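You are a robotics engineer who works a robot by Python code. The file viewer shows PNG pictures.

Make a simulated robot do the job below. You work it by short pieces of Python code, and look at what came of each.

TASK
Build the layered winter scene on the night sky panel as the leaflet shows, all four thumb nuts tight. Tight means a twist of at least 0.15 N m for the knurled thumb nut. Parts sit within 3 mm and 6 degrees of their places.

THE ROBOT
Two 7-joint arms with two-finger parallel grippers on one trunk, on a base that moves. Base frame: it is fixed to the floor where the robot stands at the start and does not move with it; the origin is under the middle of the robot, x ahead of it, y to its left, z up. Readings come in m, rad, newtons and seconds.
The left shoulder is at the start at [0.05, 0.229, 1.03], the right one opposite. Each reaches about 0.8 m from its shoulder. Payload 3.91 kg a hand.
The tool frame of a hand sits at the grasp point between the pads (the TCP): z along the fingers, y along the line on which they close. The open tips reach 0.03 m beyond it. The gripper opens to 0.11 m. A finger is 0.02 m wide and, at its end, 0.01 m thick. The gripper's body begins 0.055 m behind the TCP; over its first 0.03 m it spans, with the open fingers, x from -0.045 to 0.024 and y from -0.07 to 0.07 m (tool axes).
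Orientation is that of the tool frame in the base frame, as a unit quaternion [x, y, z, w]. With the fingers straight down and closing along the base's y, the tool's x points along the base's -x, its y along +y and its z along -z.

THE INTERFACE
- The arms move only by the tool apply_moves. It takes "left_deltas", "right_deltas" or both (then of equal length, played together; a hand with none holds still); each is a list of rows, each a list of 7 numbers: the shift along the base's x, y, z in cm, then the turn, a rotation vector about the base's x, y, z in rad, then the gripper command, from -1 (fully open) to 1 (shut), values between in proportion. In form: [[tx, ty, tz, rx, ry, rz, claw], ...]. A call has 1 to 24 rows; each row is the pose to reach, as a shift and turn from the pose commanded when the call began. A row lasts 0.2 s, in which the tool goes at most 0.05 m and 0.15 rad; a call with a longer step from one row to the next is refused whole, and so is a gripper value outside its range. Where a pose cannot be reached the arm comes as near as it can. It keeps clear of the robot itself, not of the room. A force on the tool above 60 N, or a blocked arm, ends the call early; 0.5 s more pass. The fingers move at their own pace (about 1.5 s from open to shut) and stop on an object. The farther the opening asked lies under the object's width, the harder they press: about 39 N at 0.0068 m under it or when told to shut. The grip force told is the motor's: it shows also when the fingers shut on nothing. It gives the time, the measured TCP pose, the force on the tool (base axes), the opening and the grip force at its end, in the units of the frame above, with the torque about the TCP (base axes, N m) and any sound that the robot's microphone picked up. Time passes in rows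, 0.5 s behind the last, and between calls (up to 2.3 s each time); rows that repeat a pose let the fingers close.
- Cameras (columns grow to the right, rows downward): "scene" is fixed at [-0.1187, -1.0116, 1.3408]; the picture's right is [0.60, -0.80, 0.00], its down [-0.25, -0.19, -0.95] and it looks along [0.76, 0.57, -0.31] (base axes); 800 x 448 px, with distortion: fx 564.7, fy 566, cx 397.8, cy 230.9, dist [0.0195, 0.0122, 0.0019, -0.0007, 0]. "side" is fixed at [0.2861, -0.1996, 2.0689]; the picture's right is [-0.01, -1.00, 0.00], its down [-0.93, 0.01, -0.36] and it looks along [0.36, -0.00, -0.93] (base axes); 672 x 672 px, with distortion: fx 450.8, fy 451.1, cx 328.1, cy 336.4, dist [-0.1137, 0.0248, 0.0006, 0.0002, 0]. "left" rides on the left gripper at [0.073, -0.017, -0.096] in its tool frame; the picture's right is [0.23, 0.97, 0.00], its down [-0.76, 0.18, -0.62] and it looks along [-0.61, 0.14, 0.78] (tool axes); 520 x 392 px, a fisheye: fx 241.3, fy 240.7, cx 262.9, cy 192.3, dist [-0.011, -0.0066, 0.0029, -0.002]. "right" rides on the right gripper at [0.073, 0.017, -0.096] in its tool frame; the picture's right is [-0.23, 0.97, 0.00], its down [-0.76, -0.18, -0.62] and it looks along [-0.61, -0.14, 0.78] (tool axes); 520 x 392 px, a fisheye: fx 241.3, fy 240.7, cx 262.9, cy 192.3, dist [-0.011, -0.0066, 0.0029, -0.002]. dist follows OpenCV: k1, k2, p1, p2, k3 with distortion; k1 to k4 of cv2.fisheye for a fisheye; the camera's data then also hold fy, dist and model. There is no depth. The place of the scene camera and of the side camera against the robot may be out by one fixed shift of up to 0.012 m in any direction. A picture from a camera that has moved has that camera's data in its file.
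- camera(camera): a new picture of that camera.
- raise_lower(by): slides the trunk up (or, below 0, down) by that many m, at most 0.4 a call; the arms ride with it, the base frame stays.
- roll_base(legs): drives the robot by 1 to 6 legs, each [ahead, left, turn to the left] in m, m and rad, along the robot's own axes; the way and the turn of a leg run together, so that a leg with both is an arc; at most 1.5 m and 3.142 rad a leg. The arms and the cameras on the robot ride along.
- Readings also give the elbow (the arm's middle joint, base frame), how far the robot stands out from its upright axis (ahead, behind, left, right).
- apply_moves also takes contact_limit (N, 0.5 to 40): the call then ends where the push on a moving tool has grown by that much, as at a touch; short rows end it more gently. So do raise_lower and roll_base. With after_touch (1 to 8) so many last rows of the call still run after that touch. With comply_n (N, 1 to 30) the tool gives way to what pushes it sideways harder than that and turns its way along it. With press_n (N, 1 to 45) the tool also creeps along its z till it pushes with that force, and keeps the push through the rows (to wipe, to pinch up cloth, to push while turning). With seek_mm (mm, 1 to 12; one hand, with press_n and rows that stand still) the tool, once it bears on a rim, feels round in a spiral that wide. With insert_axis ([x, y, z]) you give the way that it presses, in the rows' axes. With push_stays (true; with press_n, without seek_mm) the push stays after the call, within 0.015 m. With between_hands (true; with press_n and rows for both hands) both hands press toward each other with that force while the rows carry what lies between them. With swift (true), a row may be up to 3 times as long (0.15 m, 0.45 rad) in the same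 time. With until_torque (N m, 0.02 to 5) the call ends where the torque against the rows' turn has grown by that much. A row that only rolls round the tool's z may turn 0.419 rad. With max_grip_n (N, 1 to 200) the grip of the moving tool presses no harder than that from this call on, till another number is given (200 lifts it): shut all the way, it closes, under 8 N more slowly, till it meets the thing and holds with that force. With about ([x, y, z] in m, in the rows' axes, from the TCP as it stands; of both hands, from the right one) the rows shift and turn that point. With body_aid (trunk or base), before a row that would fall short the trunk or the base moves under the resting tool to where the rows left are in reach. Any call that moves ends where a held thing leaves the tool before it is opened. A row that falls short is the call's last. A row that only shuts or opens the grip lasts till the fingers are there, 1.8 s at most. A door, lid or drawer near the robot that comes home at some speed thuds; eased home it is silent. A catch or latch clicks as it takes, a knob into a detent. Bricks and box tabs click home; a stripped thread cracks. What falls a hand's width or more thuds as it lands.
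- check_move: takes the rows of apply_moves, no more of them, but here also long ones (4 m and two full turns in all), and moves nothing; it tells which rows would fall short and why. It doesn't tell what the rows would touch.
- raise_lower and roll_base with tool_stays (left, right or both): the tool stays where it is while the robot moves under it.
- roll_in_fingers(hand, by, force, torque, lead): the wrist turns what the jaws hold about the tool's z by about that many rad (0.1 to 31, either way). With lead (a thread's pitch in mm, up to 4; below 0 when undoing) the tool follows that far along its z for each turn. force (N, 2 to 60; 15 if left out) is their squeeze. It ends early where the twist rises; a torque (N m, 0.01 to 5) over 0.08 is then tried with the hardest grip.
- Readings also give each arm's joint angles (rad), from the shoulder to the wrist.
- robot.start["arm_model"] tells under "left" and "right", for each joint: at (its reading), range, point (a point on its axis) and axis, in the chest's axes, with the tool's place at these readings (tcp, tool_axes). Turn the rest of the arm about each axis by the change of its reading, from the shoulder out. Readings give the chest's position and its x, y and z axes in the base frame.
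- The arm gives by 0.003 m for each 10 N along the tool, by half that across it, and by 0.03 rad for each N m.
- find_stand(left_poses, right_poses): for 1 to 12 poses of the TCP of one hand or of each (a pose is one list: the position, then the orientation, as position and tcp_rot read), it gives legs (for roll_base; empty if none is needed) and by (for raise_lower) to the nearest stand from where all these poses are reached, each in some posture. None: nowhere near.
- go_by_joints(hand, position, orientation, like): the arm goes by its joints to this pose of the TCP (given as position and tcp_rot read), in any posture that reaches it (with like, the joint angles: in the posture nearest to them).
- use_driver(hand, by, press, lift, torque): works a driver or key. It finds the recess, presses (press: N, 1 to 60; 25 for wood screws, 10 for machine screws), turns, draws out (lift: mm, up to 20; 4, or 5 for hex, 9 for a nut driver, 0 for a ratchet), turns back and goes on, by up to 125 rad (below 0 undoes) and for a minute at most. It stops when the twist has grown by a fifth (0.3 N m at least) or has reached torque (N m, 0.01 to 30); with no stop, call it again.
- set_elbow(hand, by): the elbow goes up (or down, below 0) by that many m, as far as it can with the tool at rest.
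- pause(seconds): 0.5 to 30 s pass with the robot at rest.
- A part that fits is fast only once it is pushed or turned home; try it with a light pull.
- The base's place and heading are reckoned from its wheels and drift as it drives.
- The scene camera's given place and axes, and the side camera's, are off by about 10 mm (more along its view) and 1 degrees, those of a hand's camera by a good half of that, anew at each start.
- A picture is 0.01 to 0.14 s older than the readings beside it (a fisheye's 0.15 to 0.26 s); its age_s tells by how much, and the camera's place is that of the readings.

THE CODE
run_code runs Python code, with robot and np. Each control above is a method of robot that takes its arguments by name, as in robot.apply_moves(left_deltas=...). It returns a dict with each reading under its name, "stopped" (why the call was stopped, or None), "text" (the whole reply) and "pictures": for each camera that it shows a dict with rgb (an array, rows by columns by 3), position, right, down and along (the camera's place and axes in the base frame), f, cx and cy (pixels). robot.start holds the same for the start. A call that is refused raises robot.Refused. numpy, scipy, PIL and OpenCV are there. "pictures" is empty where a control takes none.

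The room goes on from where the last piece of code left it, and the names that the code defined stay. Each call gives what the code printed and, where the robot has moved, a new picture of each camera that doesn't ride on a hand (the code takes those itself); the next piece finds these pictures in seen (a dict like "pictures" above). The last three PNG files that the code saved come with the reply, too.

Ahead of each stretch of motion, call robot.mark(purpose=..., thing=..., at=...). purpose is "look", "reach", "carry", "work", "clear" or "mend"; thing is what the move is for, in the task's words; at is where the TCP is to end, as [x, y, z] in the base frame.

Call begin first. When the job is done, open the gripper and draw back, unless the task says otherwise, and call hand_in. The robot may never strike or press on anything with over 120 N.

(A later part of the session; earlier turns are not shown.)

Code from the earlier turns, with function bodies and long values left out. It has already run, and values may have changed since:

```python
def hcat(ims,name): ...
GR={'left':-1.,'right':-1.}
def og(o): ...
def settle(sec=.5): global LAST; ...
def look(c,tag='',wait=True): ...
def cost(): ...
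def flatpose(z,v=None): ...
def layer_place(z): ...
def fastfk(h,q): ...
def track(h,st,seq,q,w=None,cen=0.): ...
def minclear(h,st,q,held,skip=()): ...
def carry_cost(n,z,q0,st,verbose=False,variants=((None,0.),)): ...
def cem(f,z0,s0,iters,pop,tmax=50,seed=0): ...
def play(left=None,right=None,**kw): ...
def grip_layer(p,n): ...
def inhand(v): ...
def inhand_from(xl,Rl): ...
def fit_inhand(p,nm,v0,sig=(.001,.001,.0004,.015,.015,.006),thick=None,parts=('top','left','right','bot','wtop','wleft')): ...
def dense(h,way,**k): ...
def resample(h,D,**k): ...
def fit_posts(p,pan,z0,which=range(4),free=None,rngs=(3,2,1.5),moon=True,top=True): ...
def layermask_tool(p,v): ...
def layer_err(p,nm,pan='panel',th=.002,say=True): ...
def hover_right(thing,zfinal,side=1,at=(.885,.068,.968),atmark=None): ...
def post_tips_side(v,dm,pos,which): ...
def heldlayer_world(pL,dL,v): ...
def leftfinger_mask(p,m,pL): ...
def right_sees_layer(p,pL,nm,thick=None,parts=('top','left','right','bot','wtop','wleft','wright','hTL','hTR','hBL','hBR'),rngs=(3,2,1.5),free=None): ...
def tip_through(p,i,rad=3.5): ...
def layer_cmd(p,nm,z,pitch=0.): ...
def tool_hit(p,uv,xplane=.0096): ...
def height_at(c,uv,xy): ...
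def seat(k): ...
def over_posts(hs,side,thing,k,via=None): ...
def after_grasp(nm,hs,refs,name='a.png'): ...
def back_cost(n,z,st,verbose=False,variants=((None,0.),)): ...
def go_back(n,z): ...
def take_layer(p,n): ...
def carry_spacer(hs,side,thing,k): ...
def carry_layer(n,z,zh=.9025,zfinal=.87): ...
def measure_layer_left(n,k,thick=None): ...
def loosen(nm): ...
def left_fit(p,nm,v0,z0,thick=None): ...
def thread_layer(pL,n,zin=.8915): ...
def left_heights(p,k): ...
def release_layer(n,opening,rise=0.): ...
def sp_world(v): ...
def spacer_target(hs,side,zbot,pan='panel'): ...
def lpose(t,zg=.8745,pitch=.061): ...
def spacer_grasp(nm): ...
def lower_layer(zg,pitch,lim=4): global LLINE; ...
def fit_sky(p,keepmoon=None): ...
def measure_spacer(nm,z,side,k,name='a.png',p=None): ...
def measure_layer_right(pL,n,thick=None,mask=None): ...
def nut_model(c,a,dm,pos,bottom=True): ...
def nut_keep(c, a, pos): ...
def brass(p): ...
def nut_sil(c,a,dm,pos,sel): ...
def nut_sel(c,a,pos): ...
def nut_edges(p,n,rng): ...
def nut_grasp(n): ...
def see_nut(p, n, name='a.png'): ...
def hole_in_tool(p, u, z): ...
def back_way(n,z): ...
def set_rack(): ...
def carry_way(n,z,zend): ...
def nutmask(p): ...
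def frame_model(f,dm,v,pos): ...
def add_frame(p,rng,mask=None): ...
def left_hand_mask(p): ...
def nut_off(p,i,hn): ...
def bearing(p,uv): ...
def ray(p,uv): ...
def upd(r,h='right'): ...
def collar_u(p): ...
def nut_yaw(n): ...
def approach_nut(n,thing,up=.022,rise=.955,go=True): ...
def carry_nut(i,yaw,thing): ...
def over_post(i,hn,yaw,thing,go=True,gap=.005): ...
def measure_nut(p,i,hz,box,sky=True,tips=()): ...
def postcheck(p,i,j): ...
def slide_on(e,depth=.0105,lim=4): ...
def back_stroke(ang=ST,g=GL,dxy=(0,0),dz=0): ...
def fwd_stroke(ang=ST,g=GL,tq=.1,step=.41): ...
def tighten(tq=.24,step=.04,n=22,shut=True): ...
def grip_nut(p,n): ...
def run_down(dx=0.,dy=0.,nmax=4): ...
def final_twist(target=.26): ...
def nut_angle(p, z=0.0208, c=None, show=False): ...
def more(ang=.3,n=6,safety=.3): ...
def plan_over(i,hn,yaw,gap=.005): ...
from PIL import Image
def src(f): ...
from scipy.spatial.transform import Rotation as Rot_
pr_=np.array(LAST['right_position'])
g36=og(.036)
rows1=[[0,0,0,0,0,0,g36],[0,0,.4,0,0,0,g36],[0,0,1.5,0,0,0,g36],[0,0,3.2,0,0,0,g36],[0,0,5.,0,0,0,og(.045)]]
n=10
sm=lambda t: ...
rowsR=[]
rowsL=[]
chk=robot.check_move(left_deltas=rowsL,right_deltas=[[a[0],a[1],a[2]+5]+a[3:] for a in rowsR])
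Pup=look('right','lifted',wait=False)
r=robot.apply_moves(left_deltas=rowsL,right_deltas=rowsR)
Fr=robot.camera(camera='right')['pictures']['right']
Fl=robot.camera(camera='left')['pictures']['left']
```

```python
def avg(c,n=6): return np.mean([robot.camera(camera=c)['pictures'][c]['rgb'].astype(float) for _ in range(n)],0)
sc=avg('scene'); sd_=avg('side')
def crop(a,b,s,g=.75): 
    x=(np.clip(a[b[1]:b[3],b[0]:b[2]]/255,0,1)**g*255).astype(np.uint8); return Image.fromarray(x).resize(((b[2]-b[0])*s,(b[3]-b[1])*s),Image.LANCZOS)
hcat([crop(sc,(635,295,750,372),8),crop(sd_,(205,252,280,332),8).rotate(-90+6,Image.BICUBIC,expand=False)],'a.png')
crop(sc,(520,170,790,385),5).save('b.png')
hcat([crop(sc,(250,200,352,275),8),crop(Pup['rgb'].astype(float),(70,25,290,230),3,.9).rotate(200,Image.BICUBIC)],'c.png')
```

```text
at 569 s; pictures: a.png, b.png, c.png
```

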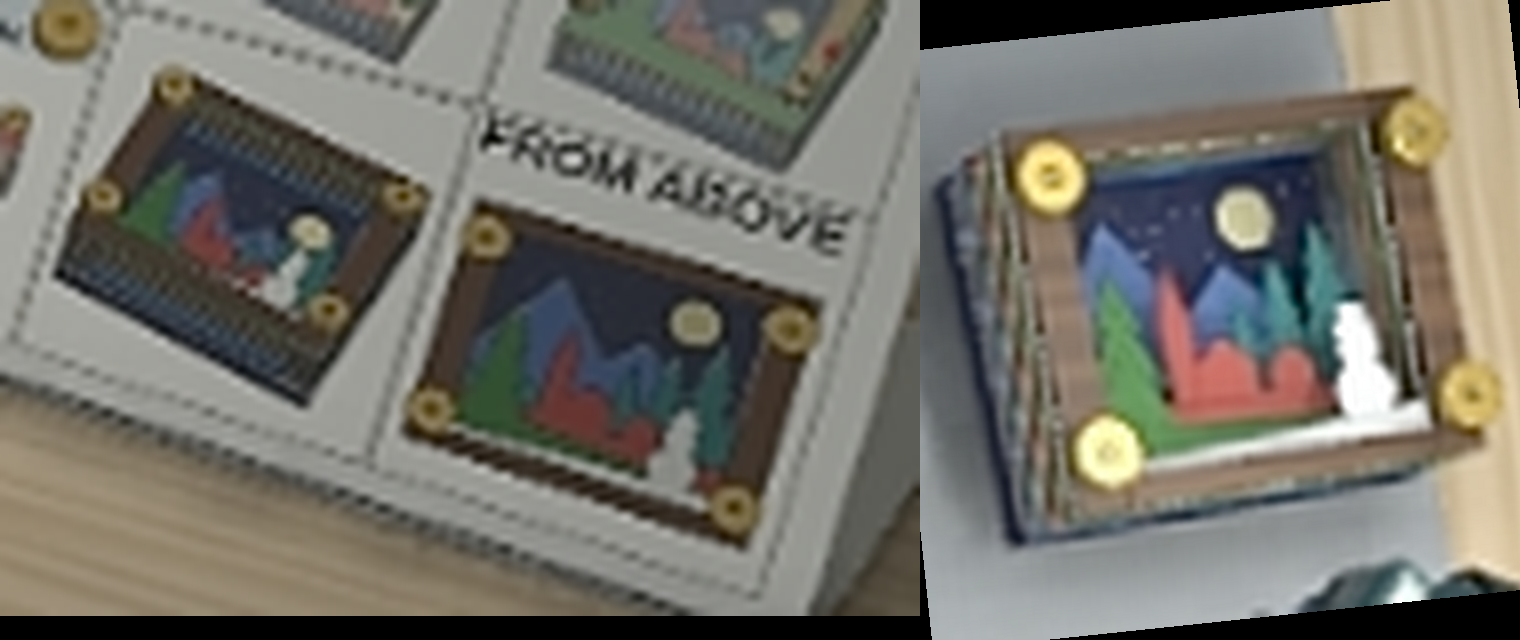

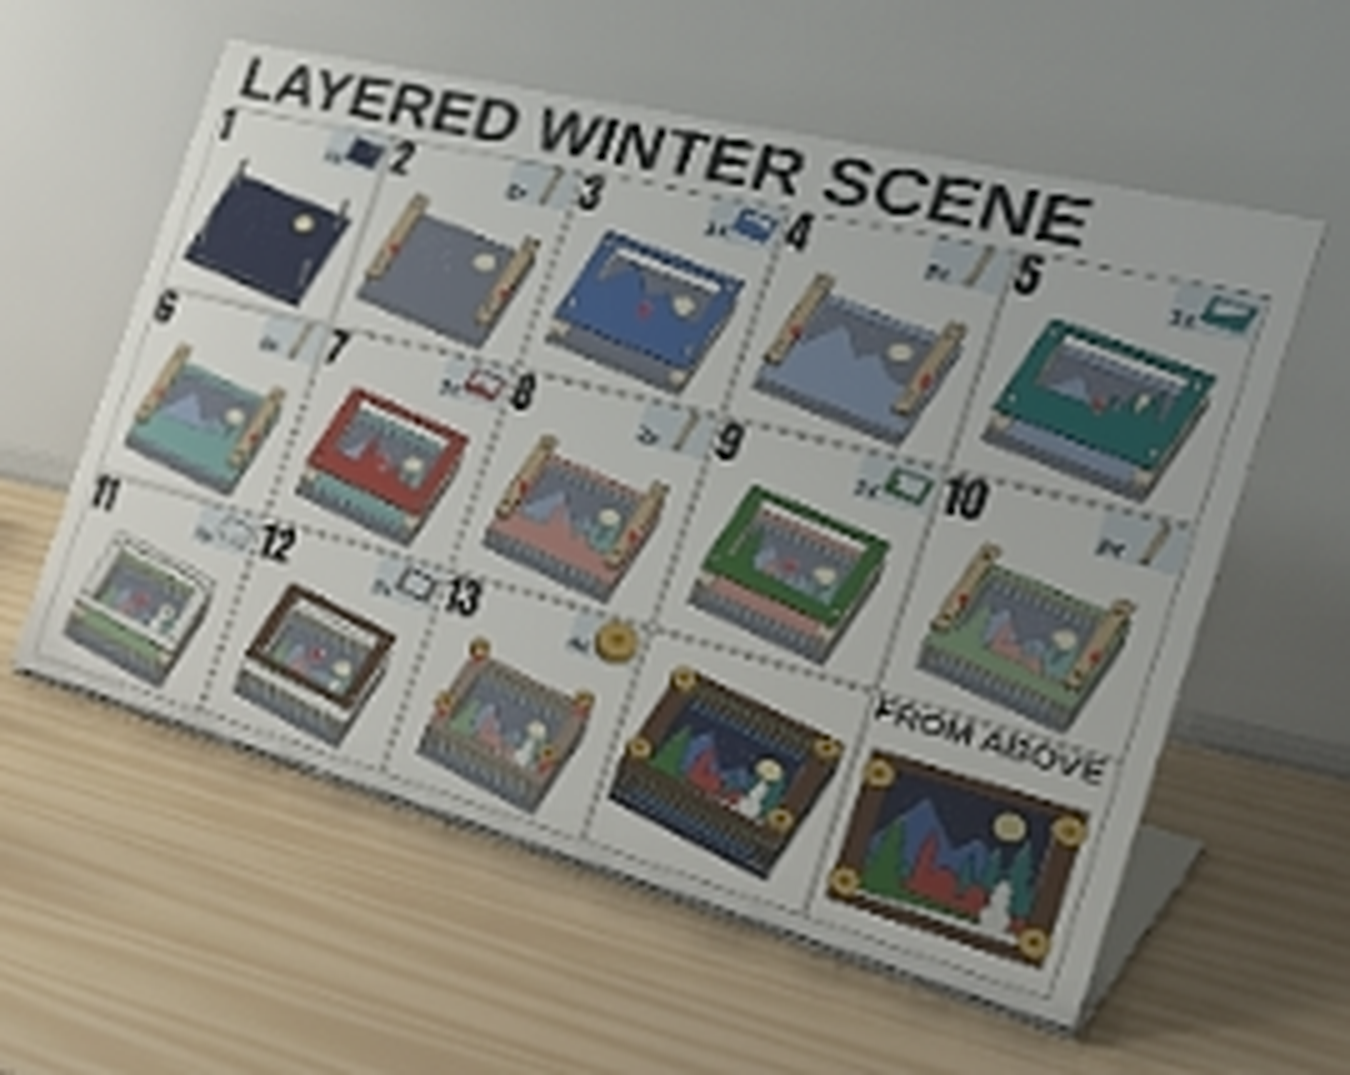

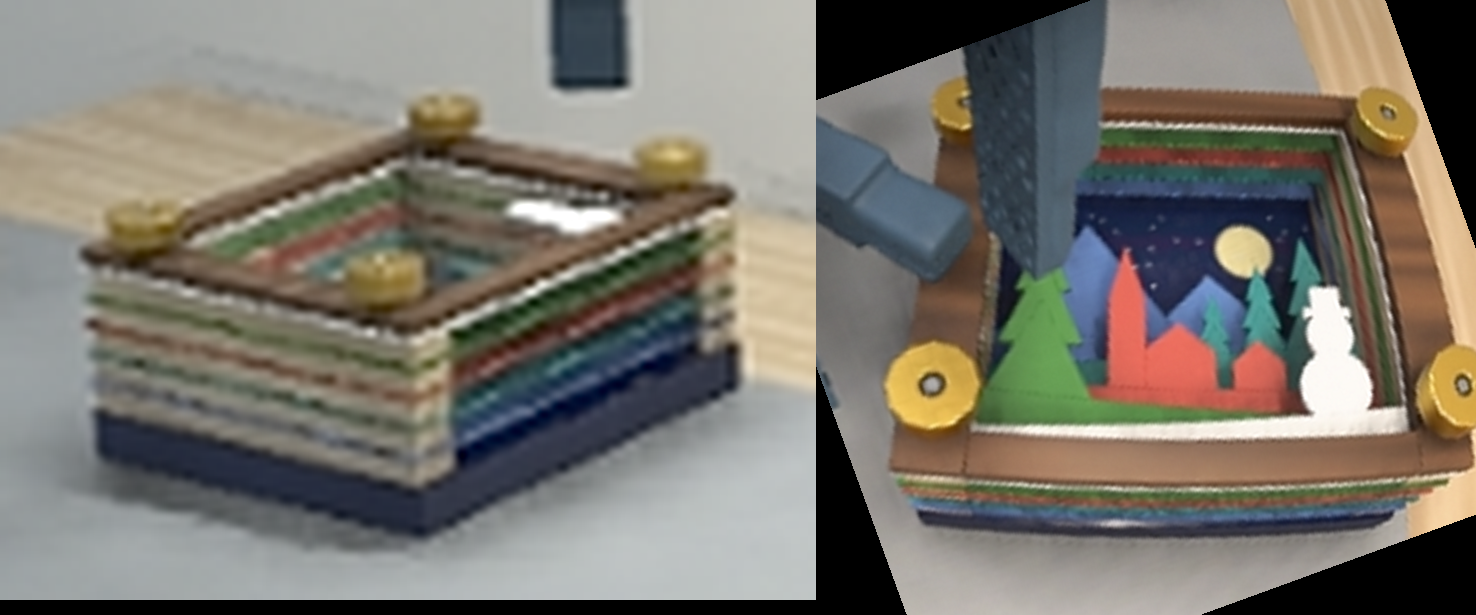

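Request:
hand_in()

```text
Handed in.
```

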